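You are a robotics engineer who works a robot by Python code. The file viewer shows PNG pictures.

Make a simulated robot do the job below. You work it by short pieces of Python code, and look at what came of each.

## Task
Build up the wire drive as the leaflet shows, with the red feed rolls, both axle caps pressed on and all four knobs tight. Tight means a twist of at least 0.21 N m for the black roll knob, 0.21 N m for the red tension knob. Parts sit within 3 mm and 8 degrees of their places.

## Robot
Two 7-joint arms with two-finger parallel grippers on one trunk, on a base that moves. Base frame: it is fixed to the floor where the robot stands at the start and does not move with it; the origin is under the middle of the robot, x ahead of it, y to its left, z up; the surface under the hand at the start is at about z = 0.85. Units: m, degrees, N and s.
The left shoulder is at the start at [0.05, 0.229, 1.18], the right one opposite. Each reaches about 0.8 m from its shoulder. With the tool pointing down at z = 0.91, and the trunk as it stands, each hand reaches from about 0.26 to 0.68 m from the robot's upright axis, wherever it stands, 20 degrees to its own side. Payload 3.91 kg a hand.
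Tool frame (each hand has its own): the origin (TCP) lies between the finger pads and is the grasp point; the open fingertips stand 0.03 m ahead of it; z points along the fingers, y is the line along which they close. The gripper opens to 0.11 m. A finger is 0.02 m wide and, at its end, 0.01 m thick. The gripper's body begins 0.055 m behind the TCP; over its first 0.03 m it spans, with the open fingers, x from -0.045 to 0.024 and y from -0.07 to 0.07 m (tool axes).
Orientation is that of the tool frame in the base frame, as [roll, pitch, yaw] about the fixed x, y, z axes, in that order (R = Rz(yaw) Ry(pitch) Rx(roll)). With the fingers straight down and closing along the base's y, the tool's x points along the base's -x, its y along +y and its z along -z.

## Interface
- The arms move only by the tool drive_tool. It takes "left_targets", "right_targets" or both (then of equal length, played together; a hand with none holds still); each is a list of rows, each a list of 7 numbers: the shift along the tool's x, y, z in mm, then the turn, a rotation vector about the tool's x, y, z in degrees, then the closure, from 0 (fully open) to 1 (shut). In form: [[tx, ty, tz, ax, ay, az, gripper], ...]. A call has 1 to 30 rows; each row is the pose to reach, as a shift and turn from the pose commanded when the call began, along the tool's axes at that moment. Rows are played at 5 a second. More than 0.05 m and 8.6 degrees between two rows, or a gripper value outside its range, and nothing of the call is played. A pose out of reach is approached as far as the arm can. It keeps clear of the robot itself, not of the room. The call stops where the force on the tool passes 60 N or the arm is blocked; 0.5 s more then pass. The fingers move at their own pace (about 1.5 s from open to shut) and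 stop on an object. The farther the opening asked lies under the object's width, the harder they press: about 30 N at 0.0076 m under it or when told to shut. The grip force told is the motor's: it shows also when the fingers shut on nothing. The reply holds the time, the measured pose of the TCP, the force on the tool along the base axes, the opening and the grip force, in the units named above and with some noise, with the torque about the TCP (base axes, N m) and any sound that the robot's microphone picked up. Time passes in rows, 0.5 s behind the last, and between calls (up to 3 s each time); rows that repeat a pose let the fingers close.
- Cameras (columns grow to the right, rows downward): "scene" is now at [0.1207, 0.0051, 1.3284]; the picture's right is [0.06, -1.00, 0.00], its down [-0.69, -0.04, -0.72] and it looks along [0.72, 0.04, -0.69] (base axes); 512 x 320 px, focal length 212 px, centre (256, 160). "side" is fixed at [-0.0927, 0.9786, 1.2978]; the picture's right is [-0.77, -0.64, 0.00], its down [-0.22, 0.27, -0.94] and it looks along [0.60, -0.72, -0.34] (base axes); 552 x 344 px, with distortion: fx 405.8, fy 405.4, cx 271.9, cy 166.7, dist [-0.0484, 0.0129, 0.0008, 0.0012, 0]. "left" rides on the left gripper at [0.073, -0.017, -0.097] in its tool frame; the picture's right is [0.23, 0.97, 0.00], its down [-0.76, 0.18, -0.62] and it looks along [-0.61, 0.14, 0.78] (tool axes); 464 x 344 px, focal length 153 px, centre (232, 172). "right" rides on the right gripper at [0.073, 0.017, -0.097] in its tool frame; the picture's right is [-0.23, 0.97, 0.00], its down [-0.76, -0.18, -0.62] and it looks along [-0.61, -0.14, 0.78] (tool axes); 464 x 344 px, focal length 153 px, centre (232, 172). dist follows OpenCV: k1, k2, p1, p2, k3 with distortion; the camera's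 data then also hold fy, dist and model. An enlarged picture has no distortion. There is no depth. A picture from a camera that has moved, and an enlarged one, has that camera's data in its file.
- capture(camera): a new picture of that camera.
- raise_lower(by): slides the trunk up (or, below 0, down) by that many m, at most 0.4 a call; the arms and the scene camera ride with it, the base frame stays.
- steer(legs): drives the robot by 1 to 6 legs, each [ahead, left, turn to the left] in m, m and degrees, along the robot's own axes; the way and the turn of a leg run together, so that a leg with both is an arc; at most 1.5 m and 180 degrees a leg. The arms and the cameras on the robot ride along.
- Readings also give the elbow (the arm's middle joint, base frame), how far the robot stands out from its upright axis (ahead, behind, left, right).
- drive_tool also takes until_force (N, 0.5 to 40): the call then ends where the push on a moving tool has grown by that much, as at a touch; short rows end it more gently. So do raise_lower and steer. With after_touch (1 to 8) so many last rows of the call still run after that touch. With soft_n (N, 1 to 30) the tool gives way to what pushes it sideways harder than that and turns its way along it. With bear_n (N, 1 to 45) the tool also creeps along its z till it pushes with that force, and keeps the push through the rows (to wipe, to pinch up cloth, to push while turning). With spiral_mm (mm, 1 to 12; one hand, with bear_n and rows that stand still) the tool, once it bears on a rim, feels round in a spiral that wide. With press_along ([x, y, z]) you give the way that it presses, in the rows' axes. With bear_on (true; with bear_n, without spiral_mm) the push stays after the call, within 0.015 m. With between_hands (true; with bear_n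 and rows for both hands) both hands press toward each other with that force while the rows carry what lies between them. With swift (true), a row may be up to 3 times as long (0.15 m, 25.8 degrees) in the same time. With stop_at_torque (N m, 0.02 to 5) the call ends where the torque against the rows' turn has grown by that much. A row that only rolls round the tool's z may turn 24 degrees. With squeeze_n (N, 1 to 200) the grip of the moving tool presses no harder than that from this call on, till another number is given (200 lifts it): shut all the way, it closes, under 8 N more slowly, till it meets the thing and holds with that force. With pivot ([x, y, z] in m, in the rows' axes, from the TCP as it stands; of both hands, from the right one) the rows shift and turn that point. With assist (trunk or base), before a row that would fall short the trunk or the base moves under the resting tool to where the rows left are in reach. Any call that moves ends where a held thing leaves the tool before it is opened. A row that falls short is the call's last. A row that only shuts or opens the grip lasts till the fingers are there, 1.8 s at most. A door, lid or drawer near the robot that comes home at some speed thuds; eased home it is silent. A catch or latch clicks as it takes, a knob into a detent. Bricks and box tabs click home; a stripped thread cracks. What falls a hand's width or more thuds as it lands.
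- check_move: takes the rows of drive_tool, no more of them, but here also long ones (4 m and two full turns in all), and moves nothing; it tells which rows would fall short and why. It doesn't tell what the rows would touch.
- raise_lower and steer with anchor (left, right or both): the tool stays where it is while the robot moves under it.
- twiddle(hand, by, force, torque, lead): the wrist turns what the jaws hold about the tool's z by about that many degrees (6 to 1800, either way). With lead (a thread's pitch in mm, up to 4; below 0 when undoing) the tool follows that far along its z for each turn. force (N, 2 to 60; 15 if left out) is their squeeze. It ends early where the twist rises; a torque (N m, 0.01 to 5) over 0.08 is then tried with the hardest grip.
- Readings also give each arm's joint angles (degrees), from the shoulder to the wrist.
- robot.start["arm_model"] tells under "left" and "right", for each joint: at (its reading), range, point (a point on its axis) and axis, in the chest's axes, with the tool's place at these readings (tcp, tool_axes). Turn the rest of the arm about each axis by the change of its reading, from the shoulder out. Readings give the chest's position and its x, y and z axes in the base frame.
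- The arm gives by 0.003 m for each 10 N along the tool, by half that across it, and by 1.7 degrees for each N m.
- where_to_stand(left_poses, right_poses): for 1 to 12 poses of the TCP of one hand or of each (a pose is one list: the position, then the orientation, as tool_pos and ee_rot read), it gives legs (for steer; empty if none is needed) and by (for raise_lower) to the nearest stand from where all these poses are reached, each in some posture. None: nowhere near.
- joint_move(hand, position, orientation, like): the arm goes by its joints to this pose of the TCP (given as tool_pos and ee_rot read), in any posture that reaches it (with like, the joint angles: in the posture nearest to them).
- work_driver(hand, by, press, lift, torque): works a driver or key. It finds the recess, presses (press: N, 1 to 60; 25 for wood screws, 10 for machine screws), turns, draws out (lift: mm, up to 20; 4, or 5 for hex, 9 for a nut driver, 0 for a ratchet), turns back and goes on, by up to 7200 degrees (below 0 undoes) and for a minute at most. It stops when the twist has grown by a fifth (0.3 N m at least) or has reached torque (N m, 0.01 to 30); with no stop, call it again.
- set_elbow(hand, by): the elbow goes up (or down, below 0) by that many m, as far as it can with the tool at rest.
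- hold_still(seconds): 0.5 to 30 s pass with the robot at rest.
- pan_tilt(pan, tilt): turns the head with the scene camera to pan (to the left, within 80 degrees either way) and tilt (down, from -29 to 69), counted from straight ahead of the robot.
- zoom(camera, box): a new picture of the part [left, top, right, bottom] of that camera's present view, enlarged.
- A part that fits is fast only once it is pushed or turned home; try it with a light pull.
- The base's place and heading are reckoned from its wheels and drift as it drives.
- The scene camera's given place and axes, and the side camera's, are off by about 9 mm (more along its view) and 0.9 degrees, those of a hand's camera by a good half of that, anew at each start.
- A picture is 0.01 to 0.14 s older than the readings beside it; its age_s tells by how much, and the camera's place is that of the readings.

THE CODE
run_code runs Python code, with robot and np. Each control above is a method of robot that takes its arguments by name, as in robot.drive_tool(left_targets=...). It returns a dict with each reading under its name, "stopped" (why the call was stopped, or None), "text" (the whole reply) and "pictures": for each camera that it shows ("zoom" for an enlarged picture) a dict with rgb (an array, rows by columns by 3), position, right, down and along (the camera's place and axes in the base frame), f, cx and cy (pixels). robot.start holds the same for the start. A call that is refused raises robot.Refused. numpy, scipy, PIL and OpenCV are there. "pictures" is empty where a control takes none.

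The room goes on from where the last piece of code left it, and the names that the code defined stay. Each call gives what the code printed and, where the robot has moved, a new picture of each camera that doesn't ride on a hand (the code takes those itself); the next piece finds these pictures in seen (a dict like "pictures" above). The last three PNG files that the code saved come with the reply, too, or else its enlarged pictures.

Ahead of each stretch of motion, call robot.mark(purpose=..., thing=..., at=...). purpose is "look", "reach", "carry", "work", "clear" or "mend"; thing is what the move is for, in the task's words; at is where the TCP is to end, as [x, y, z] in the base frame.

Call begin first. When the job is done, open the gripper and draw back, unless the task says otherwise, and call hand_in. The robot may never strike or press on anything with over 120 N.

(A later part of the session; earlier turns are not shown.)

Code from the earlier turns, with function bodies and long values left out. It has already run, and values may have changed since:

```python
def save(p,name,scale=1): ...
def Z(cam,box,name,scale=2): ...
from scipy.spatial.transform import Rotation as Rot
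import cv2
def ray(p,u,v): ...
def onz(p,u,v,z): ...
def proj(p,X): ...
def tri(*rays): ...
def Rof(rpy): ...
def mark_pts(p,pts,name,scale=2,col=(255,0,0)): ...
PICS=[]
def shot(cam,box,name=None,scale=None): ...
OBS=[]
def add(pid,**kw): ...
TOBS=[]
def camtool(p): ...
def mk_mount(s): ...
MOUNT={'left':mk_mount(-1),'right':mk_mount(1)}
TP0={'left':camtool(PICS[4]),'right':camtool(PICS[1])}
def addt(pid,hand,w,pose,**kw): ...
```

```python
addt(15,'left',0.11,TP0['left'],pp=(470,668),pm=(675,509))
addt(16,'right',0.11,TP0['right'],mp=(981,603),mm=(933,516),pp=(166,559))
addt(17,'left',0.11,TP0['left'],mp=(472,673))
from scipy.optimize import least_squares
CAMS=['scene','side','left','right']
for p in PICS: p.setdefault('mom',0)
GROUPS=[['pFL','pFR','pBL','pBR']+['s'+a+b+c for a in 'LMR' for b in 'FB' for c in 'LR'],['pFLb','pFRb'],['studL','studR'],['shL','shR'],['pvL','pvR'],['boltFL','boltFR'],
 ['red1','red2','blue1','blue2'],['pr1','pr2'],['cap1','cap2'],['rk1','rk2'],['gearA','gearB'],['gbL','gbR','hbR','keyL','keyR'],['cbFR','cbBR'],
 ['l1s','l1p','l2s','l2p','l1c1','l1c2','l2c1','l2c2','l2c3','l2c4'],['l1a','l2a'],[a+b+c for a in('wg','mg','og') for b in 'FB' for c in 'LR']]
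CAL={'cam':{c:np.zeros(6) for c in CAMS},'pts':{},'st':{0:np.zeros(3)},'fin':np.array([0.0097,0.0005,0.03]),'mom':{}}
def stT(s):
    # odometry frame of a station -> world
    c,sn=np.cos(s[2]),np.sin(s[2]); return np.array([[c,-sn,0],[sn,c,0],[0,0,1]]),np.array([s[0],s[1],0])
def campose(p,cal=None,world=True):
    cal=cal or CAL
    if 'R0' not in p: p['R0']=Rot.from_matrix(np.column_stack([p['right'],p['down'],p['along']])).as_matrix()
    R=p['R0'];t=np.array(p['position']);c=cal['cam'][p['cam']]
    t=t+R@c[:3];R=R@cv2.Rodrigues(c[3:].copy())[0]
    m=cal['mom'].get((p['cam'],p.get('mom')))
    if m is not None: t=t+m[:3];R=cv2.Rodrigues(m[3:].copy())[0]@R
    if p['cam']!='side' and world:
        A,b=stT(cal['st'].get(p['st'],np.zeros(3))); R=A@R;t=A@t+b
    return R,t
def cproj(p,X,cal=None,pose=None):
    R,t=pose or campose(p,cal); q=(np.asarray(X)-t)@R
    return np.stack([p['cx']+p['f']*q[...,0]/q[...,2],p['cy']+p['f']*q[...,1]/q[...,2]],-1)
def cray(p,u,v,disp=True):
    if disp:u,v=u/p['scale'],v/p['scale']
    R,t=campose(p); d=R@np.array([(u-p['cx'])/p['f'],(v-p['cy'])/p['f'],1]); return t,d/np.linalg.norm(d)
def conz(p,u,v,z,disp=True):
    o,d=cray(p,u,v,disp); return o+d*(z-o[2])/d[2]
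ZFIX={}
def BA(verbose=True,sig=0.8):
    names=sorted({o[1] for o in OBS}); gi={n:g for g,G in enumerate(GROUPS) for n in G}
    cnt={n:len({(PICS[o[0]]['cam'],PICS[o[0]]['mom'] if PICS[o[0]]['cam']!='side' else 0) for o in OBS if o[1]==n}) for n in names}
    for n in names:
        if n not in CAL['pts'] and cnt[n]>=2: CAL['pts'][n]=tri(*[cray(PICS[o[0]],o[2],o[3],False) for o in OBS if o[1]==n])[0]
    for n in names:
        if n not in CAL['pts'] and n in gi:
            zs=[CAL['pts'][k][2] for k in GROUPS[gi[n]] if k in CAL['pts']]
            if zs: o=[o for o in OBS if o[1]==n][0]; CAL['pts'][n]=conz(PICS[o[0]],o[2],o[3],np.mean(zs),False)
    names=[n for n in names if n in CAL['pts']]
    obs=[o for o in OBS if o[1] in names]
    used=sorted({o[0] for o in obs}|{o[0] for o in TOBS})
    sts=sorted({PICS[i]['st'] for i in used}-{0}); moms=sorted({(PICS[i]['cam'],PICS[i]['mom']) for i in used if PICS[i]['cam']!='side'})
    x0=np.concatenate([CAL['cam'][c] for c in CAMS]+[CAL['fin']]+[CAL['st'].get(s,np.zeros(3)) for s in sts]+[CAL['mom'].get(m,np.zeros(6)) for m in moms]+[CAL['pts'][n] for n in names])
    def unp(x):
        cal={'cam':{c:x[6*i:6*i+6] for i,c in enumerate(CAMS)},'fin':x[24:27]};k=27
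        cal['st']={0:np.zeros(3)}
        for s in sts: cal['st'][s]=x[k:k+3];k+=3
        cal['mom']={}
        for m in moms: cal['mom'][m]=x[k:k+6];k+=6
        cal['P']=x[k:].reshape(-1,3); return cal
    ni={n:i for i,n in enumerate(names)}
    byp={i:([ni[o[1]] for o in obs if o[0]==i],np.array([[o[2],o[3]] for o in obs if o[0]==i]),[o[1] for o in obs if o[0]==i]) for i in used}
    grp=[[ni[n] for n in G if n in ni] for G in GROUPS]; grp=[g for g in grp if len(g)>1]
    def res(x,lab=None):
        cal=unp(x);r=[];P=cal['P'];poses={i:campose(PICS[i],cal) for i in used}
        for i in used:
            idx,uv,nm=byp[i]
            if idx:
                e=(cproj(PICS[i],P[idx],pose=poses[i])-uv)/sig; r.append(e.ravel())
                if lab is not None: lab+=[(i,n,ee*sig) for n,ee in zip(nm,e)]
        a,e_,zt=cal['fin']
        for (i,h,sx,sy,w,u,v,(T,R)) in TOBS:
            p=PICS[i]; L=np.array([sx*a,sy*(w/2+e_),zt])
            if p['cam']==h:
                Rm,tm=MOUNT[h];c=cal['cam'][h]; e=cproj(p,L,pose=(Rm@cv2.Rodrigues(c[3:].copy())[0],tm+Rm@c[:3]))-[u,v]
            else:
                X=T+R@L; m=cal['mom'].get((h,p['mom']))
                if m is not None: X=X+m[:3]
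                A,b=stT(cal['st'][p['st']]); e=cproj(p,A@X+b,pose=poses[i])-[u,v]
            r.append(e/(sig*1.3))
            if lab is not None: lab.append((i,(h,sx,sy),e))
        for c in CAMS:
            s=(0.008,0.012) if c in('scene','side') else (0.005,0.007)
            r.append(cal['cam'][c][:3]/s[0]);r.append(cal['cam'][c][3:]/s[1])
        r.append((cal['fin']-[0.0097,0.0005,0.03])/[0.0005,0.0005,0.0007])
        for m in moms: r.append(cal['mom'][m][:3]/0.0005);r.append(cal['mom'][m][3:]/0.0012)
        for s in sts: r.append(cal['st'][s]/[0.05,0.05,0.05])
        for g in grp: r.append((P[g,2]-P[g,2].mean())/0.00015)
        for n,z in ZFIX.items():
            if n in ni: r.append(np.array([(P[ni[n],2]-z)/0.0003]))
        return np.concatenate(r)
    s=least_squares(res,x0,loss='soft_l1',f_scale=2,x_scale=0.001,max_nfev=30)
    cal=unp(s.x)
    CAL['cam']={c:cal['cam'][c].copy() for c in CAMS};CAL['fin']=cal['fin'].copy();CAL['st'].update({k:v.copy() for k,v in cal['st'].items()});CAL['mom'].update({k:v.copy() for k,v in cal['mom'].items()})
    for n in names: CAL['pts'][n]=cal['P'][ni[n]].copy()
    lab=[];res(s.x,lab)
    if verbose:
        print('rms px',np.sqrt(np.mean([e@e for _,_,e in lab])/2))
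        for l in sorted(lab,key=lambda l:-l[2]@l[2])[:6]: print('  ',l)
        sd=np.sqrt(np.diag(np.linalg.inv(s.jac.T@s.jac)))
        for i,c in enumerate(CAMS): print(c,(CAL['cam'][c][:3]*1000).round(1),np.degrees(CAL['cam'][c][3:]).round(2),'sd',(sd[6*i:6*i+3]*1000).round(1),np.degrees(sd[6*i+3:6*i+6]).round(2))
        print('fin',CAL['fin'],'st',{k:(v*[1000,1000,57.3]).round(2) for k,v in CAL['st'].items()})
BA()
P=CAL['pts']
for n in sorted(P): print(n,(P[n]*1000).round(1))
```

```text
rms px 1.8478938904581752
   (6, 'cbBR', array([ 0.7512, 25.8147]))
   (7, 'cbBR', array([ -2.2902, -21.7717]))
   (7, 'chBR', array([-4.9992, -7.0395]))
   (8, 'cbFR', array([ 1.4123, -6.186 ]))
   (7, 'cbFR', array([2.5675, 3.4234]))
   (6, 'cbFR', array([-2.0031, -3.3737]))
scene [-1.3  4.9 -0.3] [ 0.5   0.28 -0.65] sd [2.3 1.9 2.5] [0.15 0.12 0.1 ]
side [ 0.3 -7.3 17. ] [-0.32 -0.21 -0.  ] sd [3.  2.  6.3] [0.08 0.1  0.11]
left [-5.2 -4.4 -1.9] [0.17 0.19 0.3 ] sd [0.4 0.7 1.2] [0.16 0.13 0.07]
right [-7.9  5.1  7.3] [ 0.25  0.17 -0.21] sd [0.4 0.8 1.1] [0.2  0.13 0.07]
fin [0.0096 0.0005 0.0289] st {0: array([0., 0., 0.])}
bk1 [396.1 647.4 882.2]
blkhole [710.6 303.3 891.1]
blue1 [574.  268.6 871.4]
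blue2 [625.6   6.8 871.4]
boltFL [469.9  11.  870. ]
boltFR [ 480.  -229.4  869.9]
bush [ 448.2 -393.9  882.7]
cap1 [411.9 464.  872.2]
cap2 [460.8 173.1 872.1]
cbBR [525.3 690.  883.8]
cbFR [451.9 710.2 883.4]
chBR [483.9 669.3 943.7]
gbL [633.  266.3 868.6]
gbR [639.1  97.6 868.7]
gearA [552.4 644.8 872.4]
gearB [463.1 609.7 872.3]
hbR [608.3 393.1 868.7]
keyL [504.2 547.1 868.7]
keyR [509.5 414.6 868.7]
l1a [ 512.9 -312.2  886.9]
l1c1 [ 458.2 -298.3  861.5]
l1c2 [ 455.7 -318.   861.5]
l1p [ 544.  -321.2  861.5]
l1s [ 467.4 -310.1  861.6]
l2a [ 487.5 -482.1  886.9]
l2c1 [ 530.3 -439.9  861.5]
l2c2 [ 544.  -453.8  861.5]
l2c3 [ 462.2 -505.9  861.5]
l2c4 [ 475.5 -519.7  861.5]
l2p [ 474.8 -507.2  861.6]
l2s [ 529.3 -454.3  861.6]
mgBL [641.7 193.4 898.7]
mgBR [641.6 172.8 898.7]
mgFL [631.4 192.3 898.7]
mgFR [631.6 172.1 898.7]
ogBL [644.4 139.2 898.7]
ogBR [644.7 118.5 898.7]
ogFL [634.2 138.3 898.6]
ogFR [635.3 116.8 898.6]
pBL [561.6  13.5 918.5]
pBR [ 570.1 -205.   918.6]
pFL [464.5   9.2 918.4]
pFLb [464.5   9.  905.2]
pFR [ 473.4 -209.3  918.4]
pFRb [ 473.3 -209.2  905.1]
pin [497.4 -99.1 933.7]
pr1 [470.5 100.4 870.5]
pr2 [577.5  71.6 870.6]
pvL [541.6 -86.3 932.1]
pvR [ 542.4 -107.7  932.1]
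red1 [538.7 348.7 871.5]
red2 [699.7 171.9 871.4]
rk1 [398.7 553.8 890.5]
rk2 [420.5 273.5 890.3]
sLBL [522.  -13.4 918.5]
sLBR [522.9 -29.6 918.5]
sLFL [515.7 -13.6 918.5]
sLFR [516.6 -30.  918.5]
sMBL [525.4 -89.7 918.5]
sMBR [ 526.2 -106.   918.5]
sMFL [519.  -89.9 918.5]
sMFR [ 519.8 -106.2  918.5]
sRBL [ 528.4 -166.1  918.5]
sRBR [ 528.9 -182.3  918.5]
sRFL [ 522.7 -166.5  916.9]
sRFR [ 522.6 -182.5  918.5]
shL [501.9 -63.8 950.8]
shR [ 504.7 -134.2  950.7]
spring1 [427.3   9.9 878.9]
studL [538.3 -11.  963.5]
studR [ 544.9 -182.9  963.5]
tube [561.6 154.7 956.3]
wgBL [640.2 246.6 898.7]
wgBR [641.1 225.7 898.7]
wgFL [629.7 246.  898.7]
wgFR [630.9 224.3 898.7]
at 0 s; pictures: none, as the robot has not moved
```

```python
for n in('cbBR','cbFR','chBR'):
    print(n,[(o[0],o[2]*PICS[o[0]]['scale'],o[3]*PICS[o[0]]['scale']) for o in OBS if o[1]==n], tri(*[cray(PICS[o[0]],o[2],o[3],False) for o in OBS if o[1]==n]))
OBS=[o for o in OBS if o[1] not in('cbBR','cbFR','chBR')]
for n in('cbBR','cbFR','chBR'): CAL['pts'].pop(n)
BA()
P=CAL['pts']
for n in sorted(P): print(n,(P[n]*1000).round(1))
```

```text
cbBR [(6, 352.0, 145.0), (7, 878.0, 848.0)] (array([0.5448, 0.705 , 0.8872]), [np.float64(0.1), np.float64(0.1)])
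cbFR [(6, 13.0, 433.0), (7, 1119.0, 586.0), (8, 168.0, 697.0)] (array([0.4519, 0.711 , 0.8802]), [np.float64(0.4), np.float64(0.8), np.float64(0.5)])
chBR [(6, 102.0, 156.0), (7, 1067.0, 850.0)] (array([0.5185, 0.7313, 0.9062]), [np.float64(0.6), np.float64(0.6)])
rms px 0.3322304804859063
   (0, 'boltFL', array([0.0867, 1.3326]))
   (14, ('left', 1, -1), array([-1.2525,  0.3816]))
   (6, 'bk1', array([-0.2491,  1.1612]))
   (4, 'wgBR', array([ 0.1067, -1.1636]))
   (0, 'boltFR', array([0.7589, 0.819 ]))
   (1, 'pFRb', array([-0.9642, -0.56  ]))
scene [1.  3.7 0.7] [ 0.55  0.65 -0.88] sd [0.8 1.  1. ] [0.14 0.1  0.09]
side [-5.4 -1.9  3.4] [-0.24 -0.23 -0.15] sd [1.7 1.4 3.1] [0.08 0.08 0.1 ]
left [-4.9 -5.2 -1.4] [0.07 0.06 0.26] sd [0.4 0.6 0.7] [0.15 0.11 0.07]
right [-7.   4.4  7.9] [ 0.19 -0.16 -0.26] sd [0.3 0.6 0.7] [0.16 0.11 0.07]
fin [0.0096 0.0005 0.0299] st {0: array([0., 0., 0.])}
bk1 [404.3 653.2 871. ]
blkhole [722.2 301.5 883.7]
blue1 [584.6 267.1 862.6]
blue2 [637.7   0.5 862.6]
boltFL [477.7   5.2 862.9]
boltFR [ 487.8 -239.7  862.9]
bush [ 455.  -407.1  877.2]
cap1 [419.6 465.6 863. ]
cap2 [469.2 169.7 863. ]
gbL [645.9 264.5 858.3]
gbR [652.9  92.9 858.3]
gearA [564.2 650.6 860.9]
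gearB [472.7 614.8 860.9]
hbR [620.5 394.  858.3]
keyL [514.2 550.6 858.3]
keyR [520.  415.  858.3]
l1a [ 523.7 -326.1  878.8]
l1c1 [ 462.7 -306.6  860.5]
l1c2 [ 460.1 -326.5  860.5]
l1p [ 548.2 -329.6  860.5]
l1s [ 472.  -318.5  860.5]
l2a [ 497.3 -501.   878.8]
l2c1 [ 535.2 -450.1  860.5]
l2c2 [ 549.1 -464.3  860.5]
l2c3 [ 466.6 -516.8  860.5]
l2c4 [ 480.  -530.9  860.5]
l2p [ 479.4 -518.2  860.5]
l2s [ 534.3 -464.7  860.5]
mgBL [655.1 189.2 890.3]
mgBR [655.1 167.9 890.3]
mgFL [644.6 188.  890.3]
mgFR [644.9 167.2 890.3]
ogBL [656.6 135.2 890.3]
ogBR [657.  114.1 890.3]
ogFL [646.3 134.3 890.3]
ogFR [647.4 112.4 890.2]
pBL [571.1   7.9 912.2]
pBR [ 580.2 -215.   912.2]
pFL [472.1   3.7 912.2]
pFLb [472.    3.4 898.8]
pFR [ 481.1 -218.9  912.2]
pFRb [ 481.1 -218.9  898.9]
pin [ 505.4 -106.3  928.2]
pr1 [478.6  95.9 862.6]
pr2 [587.7  66.5 862.6]
pvL [550.6 -93.5 926.3]
pvR [ 551.5 -115.3  926.3]
red1 [548.6 348.6 862.6]
red2 [713.2 168.5 862.6]
rk1 [406.4 557.1 881. ]
rk2 [428.2 272.  881. ]
sLBL [530.7 -19.4 912.2]
sLBR [531.6 -35.8 912.2]
sLFL [524.3 -19.6 912.3]
sLFR [525.2 -36.2 912.3]
sMBL [534.3 -97.  912.2]
sMBR [ 535.1 -113.6  912.2]
sMFL [527.7 -97.2 912.2]
sMFR [ 528.5 -113.8  912.2]
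sRBL [ 537.4 -175.   912.2]
sRBR [ 538.  -191.5  912.2]
sRFL [ 531.  -175.1  912.2]
sRFR [ 531.6 -191.7  912.2]
shL [509.9 -70.4 945.5]
shR [ 512.9 -142.   945.5]
spring1 [433.6   4.5 873.1]
studL [547.3 -16.7 958.2]
studR [ 554.3 -191.9  958.2]
tube [571.5 151.4 949.8]
wgBL [652.3 244.7 890.3]
wgBR [653.3 223.4 890.3]
wgFL [641.6 244.1 890.3]
wgFR [642.8 221.9 890.3]
at 0 s; pictures: none, as the robot has not moved
```

```python
shot('left',[40,0,340,150],'a.png')
shot('scene',[90,200,420,320],'b.png')
shot('side',[250,130,552,344],'c.png');
```

```text
a.png = pic 18 left f 236.7
b.png = pic 19 scene f 328.7
c.png = pic 20 side f 641.1
at 0 s; pictures: a.png, b.png, c.png
```

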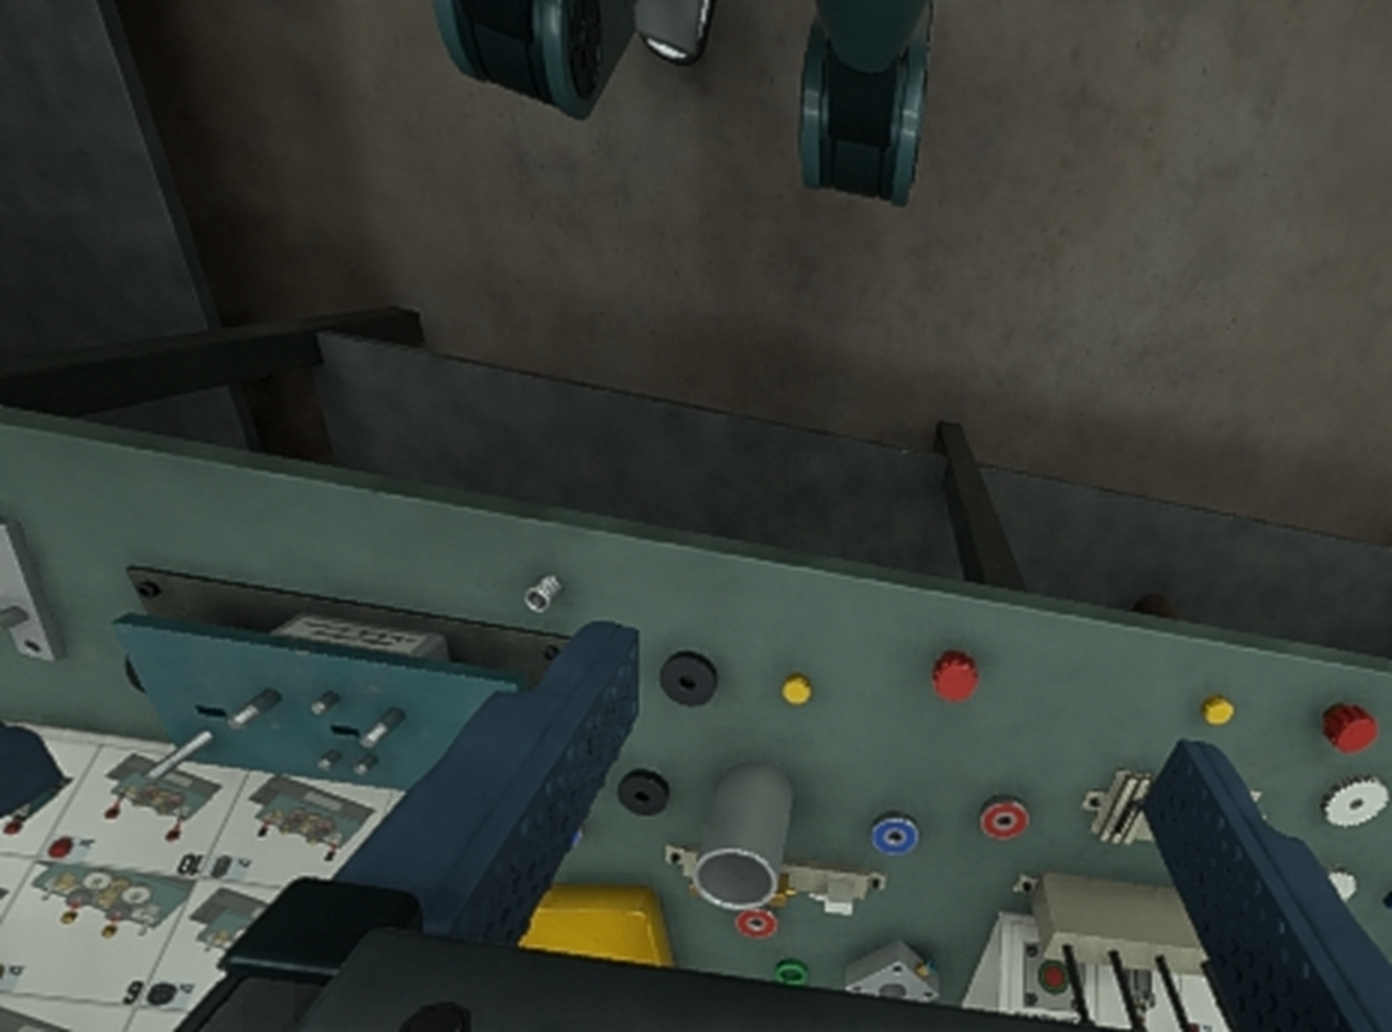

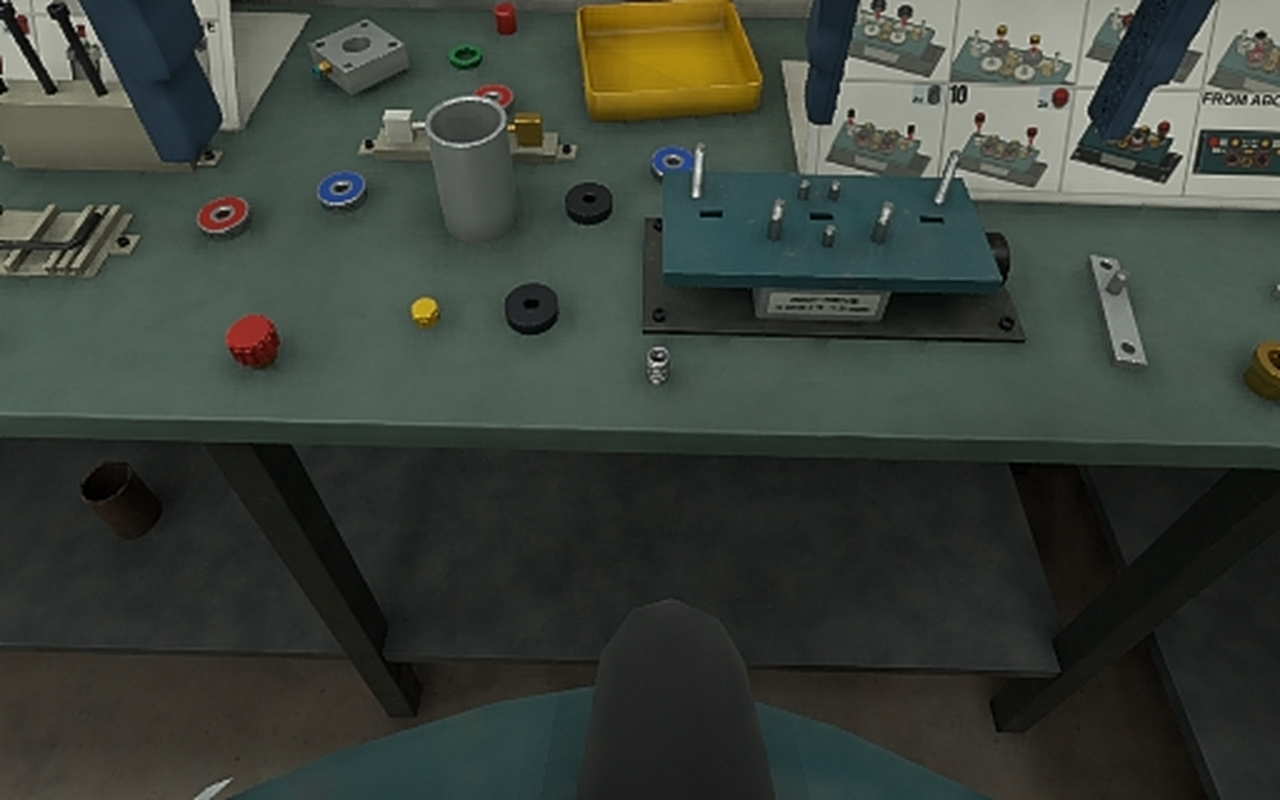

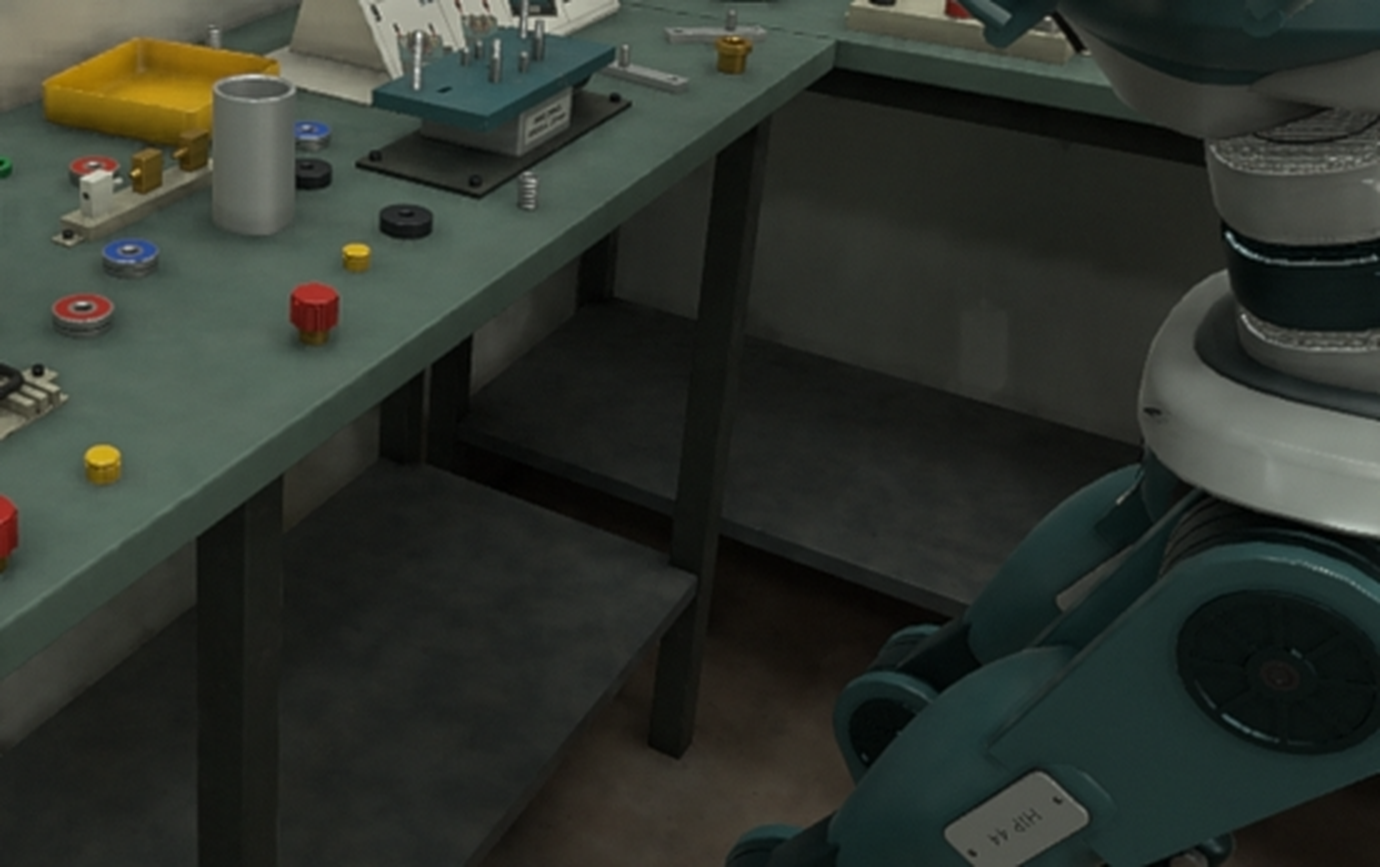

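```python
print('legs',conz(PICS[19],403,716,0),conz(PICS[19],1010,730,0))
print('edge',conz(PICS[19],100,415,.851),conz(PICS[19],1200,443,.851))
print('shelf',tri(cray(PICS[19],1060,672),cray(PICS[20],697,578),cray(PICS[18],318,333)))
print('kneeR front',tri(cray(PICS[20],838,715),cray(PICS[18],520,98)))
for z in(0.35,0.4,0.45,0.5): print(z,conz(PICS[18],855,198,z),conz(PICS[18],520,100,z),conz(PICS[20],835,715,z))
print('spring2',conz(PICS[20],214,28,0.873))
print('wall',conz(PICS[17],900,70,.851))
print('leaflet wire BL/BR',conz(PICS[12],805,38,.851),conz(PICS[16],18,366,.853), conz(PICS[1],728,716,0.853))
print('cyl leaflet',conz(PICS[17],778,555,.851),conz(PICS[17],1040,110,.853),conz(PICS[8],0,286,.851))
down=[180,0,-90]
for pts in ([[0.564,0.651,0.883]],[[0.473,0.615,0.883]],[[0.404,0.653,0.89]],[[0.81,-0.15,0.89]],[[0.713,0.168,0.885]]):
    for rot in([180,0,180],[180,0,-90]):
        r=robot.where_to_stand(left_poses=[list(p)+rot for p in pts]); print(pts,rot,r['text'])
```

```text
legs [0.4234 0.3307 0.    ] [ 0.4597 -0.5095  0.    ]
edge [0.3786 0.3577 0.851 ] [ 0.4076 -0.3437  0.851 ]
shelf (array([ 0.459 , -0.488 ,  0.2495]), [np.float64(0.5), np.float64(1.5), np.float64(1.8)])
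kneeR front (array([ 0.1986, -0.1591,  0.4151]), [np.float64(7.6), np.float64(7.6)])
0.35 [0.1902 0.1376 0.35  ] [ 0.1914 -0.1875  0.35  ] [ 0.2286 -0.2366  0.35  ]
0.4 [0.1914 0.1397 0.4   ] [ 0.1926 -0.1682  0.4   ] [ 0.212  -0.1726  0.4   ]
0.45 [0.1926 0.1417 0.45  ] [ 0.1937 -0.149   0.45  ] [ 0.1954 -0.1085  0.45  ]
0.5 [0.1938 0.1438 0.5   ] [ 0.1948 -0.1297  0.5   ] [ 0.1788 -0.0444  0.5   ]
spring2 [ 0.8603 -0.1486  0.873 ]
wall [0.8706 0.4385 0.851 ]
leaflet wire BL/BR [ 0.6316 -0.5324  0.851 ] [ 0.8066 -0.103   0.853 ] [ 0.6216 -0.1077  0.853 ]
cyl leaflet [0.6605 0.3847 0.851 ] [0.8505 0.3907 0.853 ] [0.652  0.6524 0.851 ]
[[0.564, 0.651, 0.883]] [180, 0, 180] legs: [[0.075, 0.225, 0.0]]
by: 0.0
[[0.564, 0.651, 0.883]] [180, 0, -90] legs: [[0.075, 0.225, 0.0]]
by: 0.0
[[0.473, 0.615, 0.883]] [180, 0, 180] legs: [[0.075, 0.075, 0.0]]
by: 0.0
[[0.473, 0.615, 0.883]] [180, 0, -90] legs: [[0.075, 0.075, 0.0]]
by: 0.0
[[0.404, 0.653, 0.89]] [180, 0, 180] legs: [[0.075, 0.075, 0.0]]
by: 0.0
[[0.404, 0.653, 0.89]] [180, 0, -90] legs: [[0.075, 0.075, 0.0]]
by: 0.0
[[0.81, -0.15, 0.89]] [180, 0, 180] legs: [[0.075, -0.15, 0.0], [0.0, 0.0, -60.0]]
by: -0.1
[[0.81, -0.15, 0.89]] [180, 0, -90] legs: [[0.075, -0.15, 0.0], [0.0, 0.0, -60.0]]
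by: -0.1
[[0.713, 0.168, 0.885]] [180, 0, 180] legs: [[0.075, 0.0, 0.0], [0.0, 0.0, -30.0]]
by: 0.0
[[0.713, 0.168, 0.885]] [180, 0, -90] legs: [[0.075, 0.0, 0.0], [0.0, 0.0, -30.0]]
by: 0.0
at 0 s; pictures: scene, side
```

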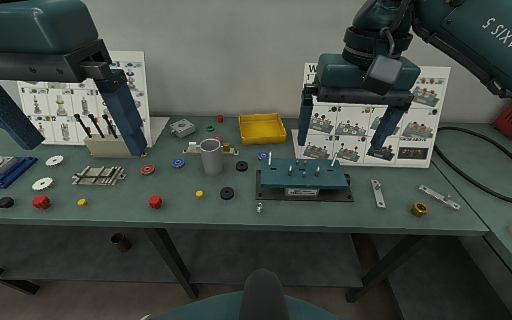

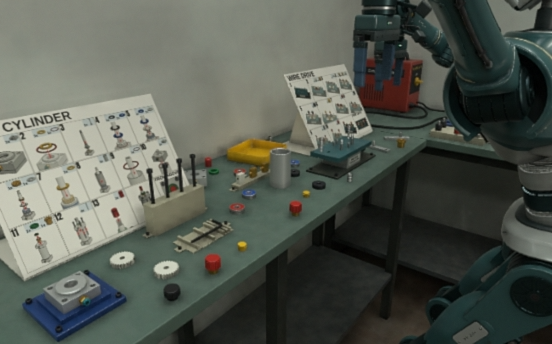

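```python
MOM=0
_shot=shot
def shot(cam,box,name=None,scale=None):
    p=_shot(cam,box,name,scale); p['mom']=MOM; return p
LAST=dict(robot.start)
def upd(r):
    global MOM,LAST
    MOM+=1; LAST=r; return r
robot.mark(purpose='look',thing='white gears and brass pinion',at=[0.29,0.2,1.2])
r=upd(robot.pan_tilt(pan=48,tilt=32)); print(r['text'])
shot('scene',[0,40,300,230],'a.png')
shot('scene',[200,40,500,230],'b.png');
```

```text
clock: 1.5
left_tool_pos: [0.2899, 0.1998, 1.2008]
left_ee_rot: [-180.0, 0.0, -179.9]
left_wrist_force: [0.6, -0.7, 0.0]
left_torque: [-0.01, -0.01, 0.0]
left_grip_width: 0.1098
left_finger_force: 0.0
left_joint angles: [-13.7, 133.2, 49.0, 124.2, -40.1, 86.5, -123.0]
left_elbow: [0.1178, 0.4472, 1.391]
right_tool_pos: [0.3983, -0.1186, 1.1381]
right_ee_rot: [180.0, 0.1, 180.0]
right_wrist_force: [0.7, 0.7, -0.3]
right_torque: [-0.03, 0.0, -0.01]
right_grip_width: 0.1101
right_finger_force: 0.1
right_joint angles: [92.0, 32.2, -64.2, 107.1, -79.7, 115.0, -102.5]
right_elbow: [0.3231, -0.3776, 1.1976]
trunk travel left (down, up): [-0.4, 0.103]
robot x, y, heading: [-0.0053, -0.002, 0.1]
stands out: [0.444, 0.295, 0.516, 0.447]
chest position: [-0.0013, 0.0014, 1.1798]
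chest axes: [[1.0, 0.0, 0.0], [0.0, 1.0, 0.0], [0.0, 0.0, 1.0]]
head pan, tilt: [48.0, 32.1]
a.png = pic 21 scene f 356.8
b.png = pic 22 scene f 356.8
at 2 s; pictures: scene, side, a.png, b.png
```

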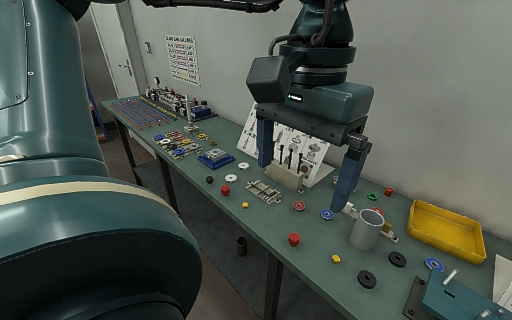

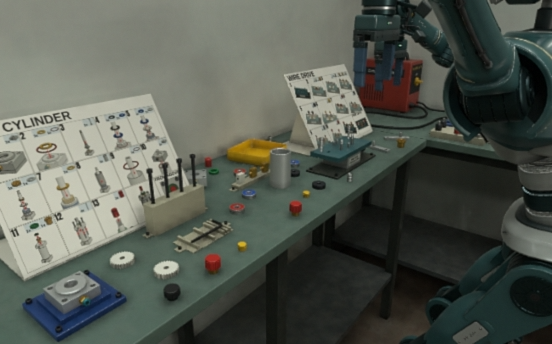

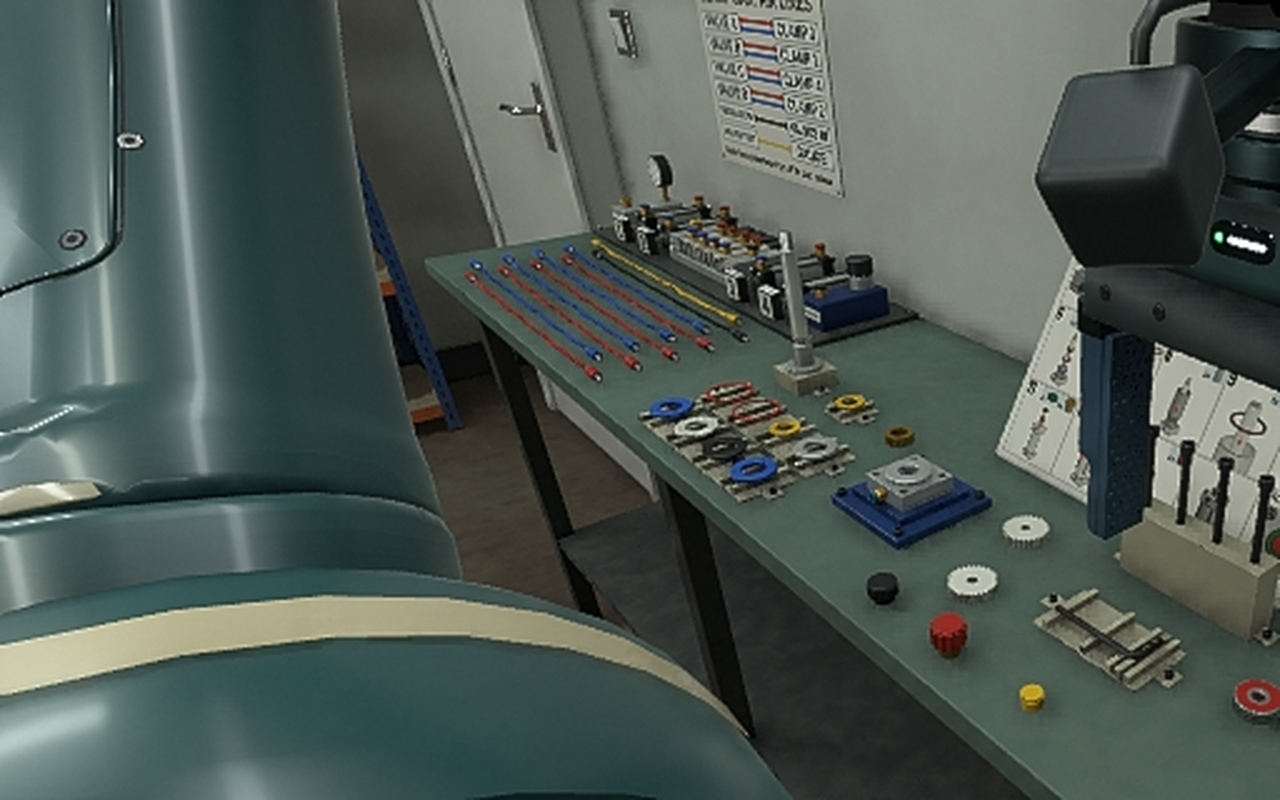

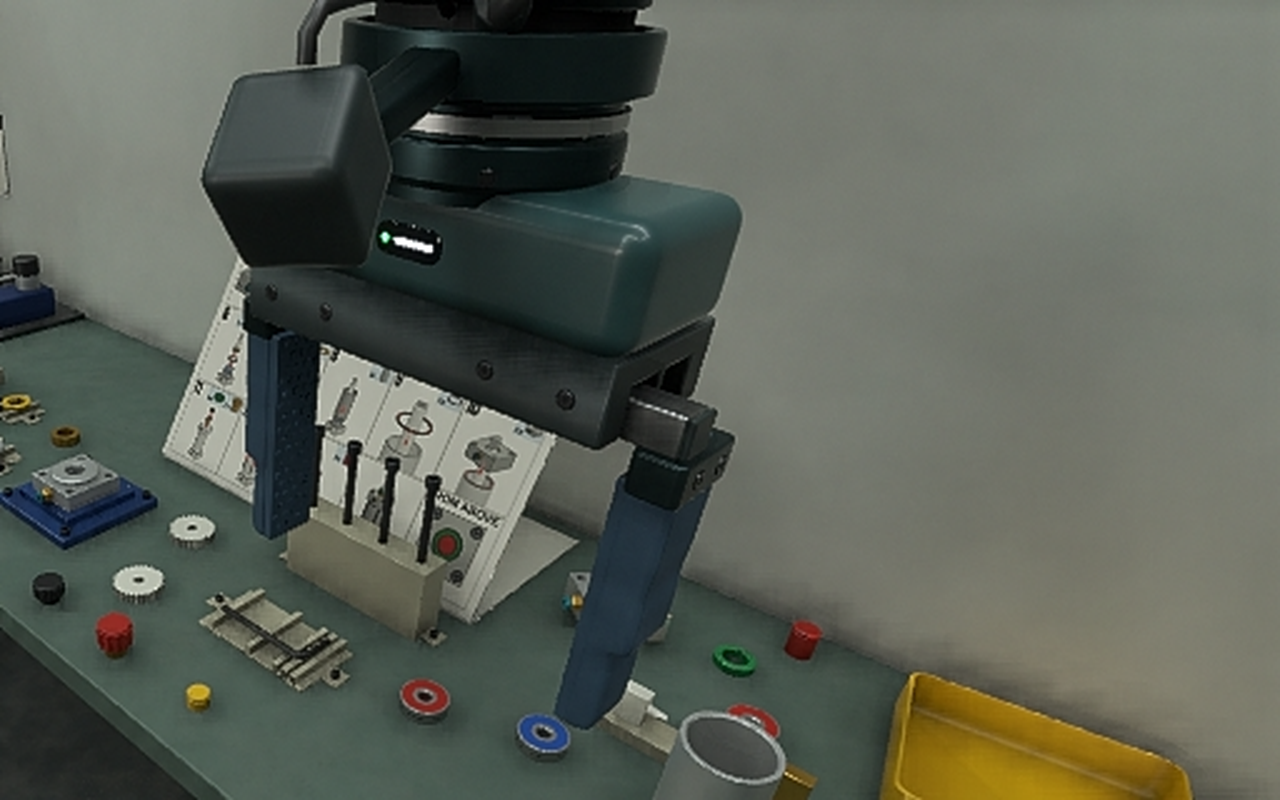

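```python
shot('scene',[180,140,285,210],'c.png')
robot.mark(purpose='look',thing='brass pinion and second black roll knob',at=[0.398,-0.119,1.138])
r=upd(robot.pan_tilt(pan=-45,tilt=36))
shot('scene',[100,40,400,230],'a.png')
shot('scene',[250,90,512,260],'b.png');
```

```text
c.png = pic 23 scene f 968.4
a.png = pic 24 scene f 356.8
b.png = pic 25 scene f 398.7
at 4 s; pictures: scene, side, c.png, a.png, b.png
```

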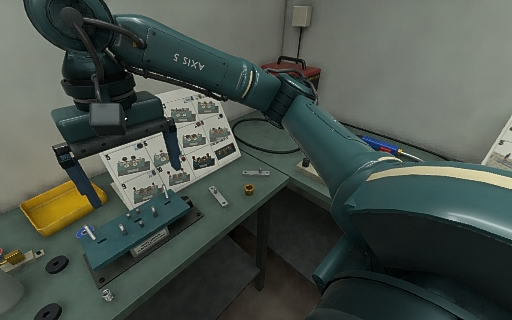

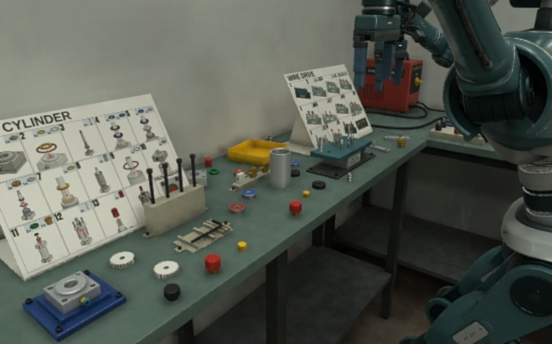

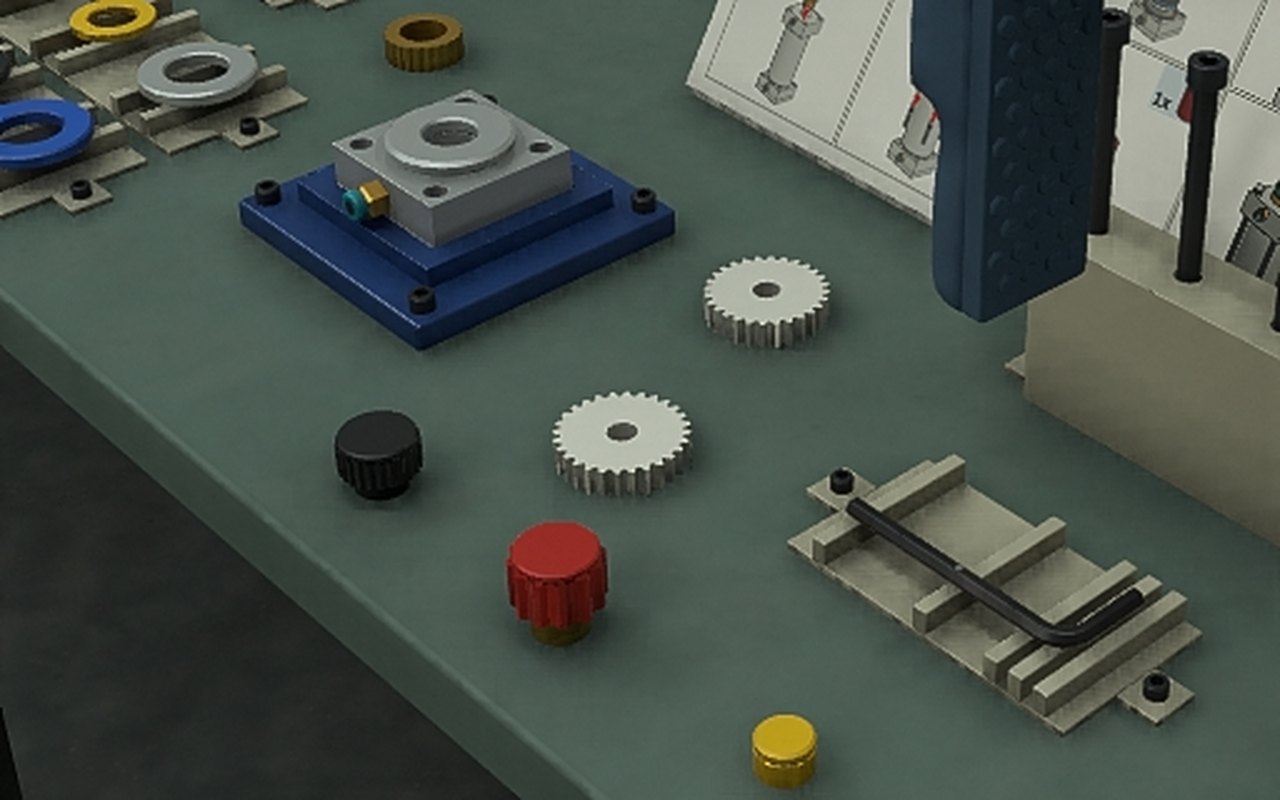

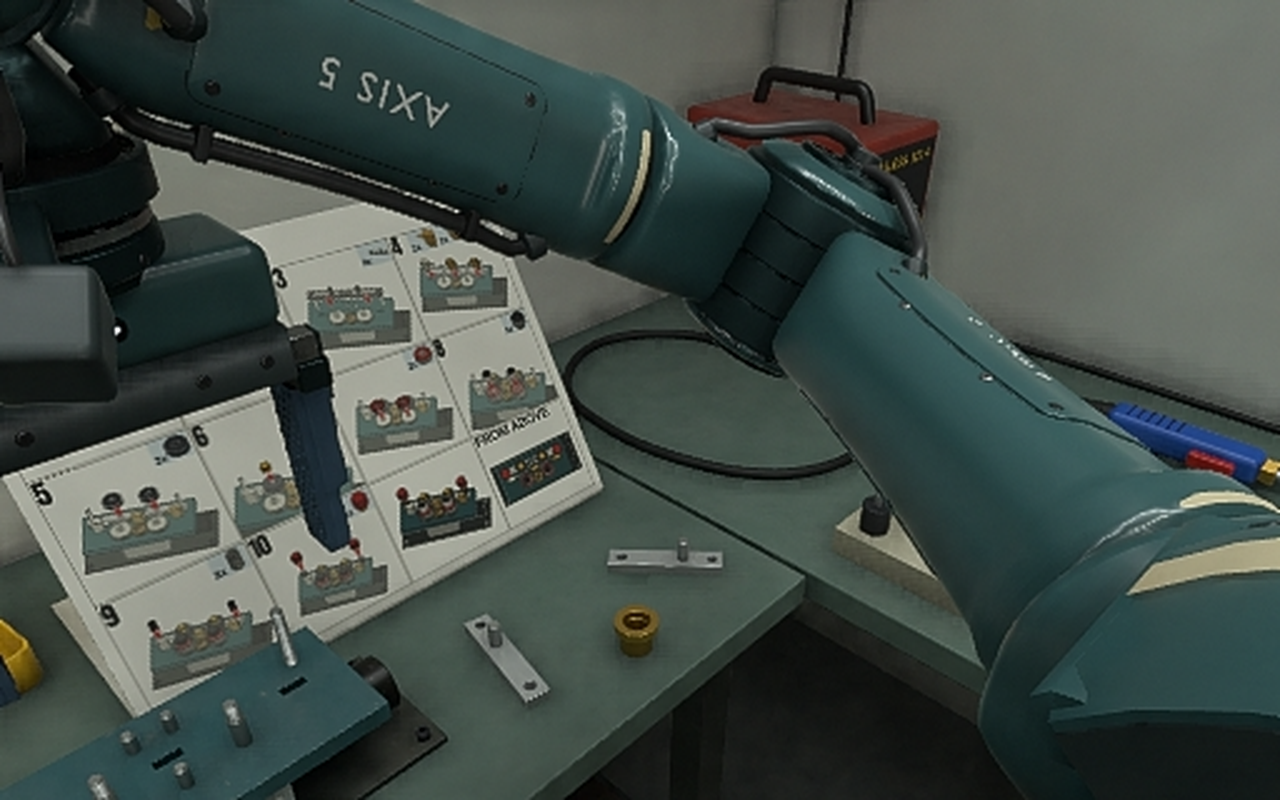

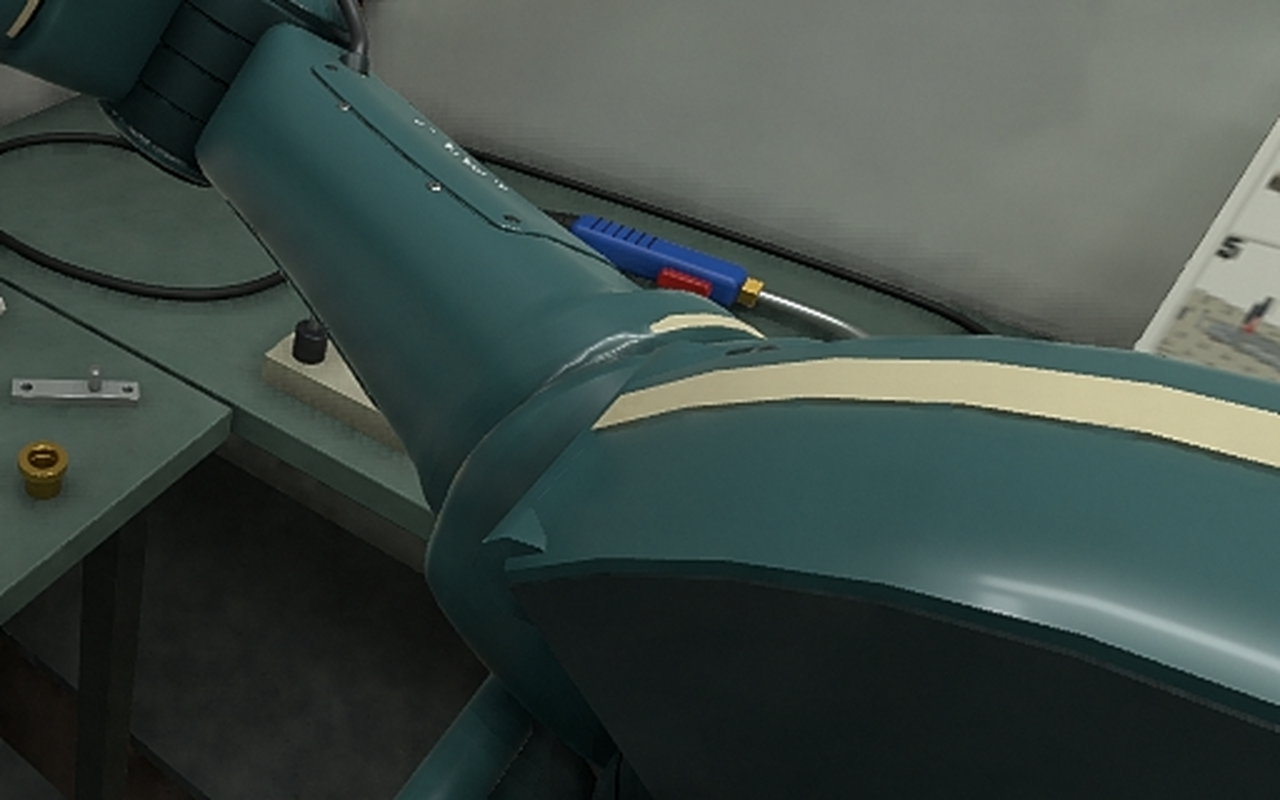

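```python
add(23,gearA=(766,289),gearB=(622,431),rk1=(557,548),cap1=(784,734),bk1=(378,434),keyL=(842,475),keyR=(1156,680))
shot('side',[262,55,382,150],'a.png')
shot('scene',[10,150,200,290],'b.png')
shot('scene',[150,80,260,190],'c.png');
```

```text
a.png = pic 26 side f 1466.9
b.png = pic 27 scene f 484.2
c.png = pic 28 scene f 616.2
at 4 s; pictures: a.png, b.png, c.png
```

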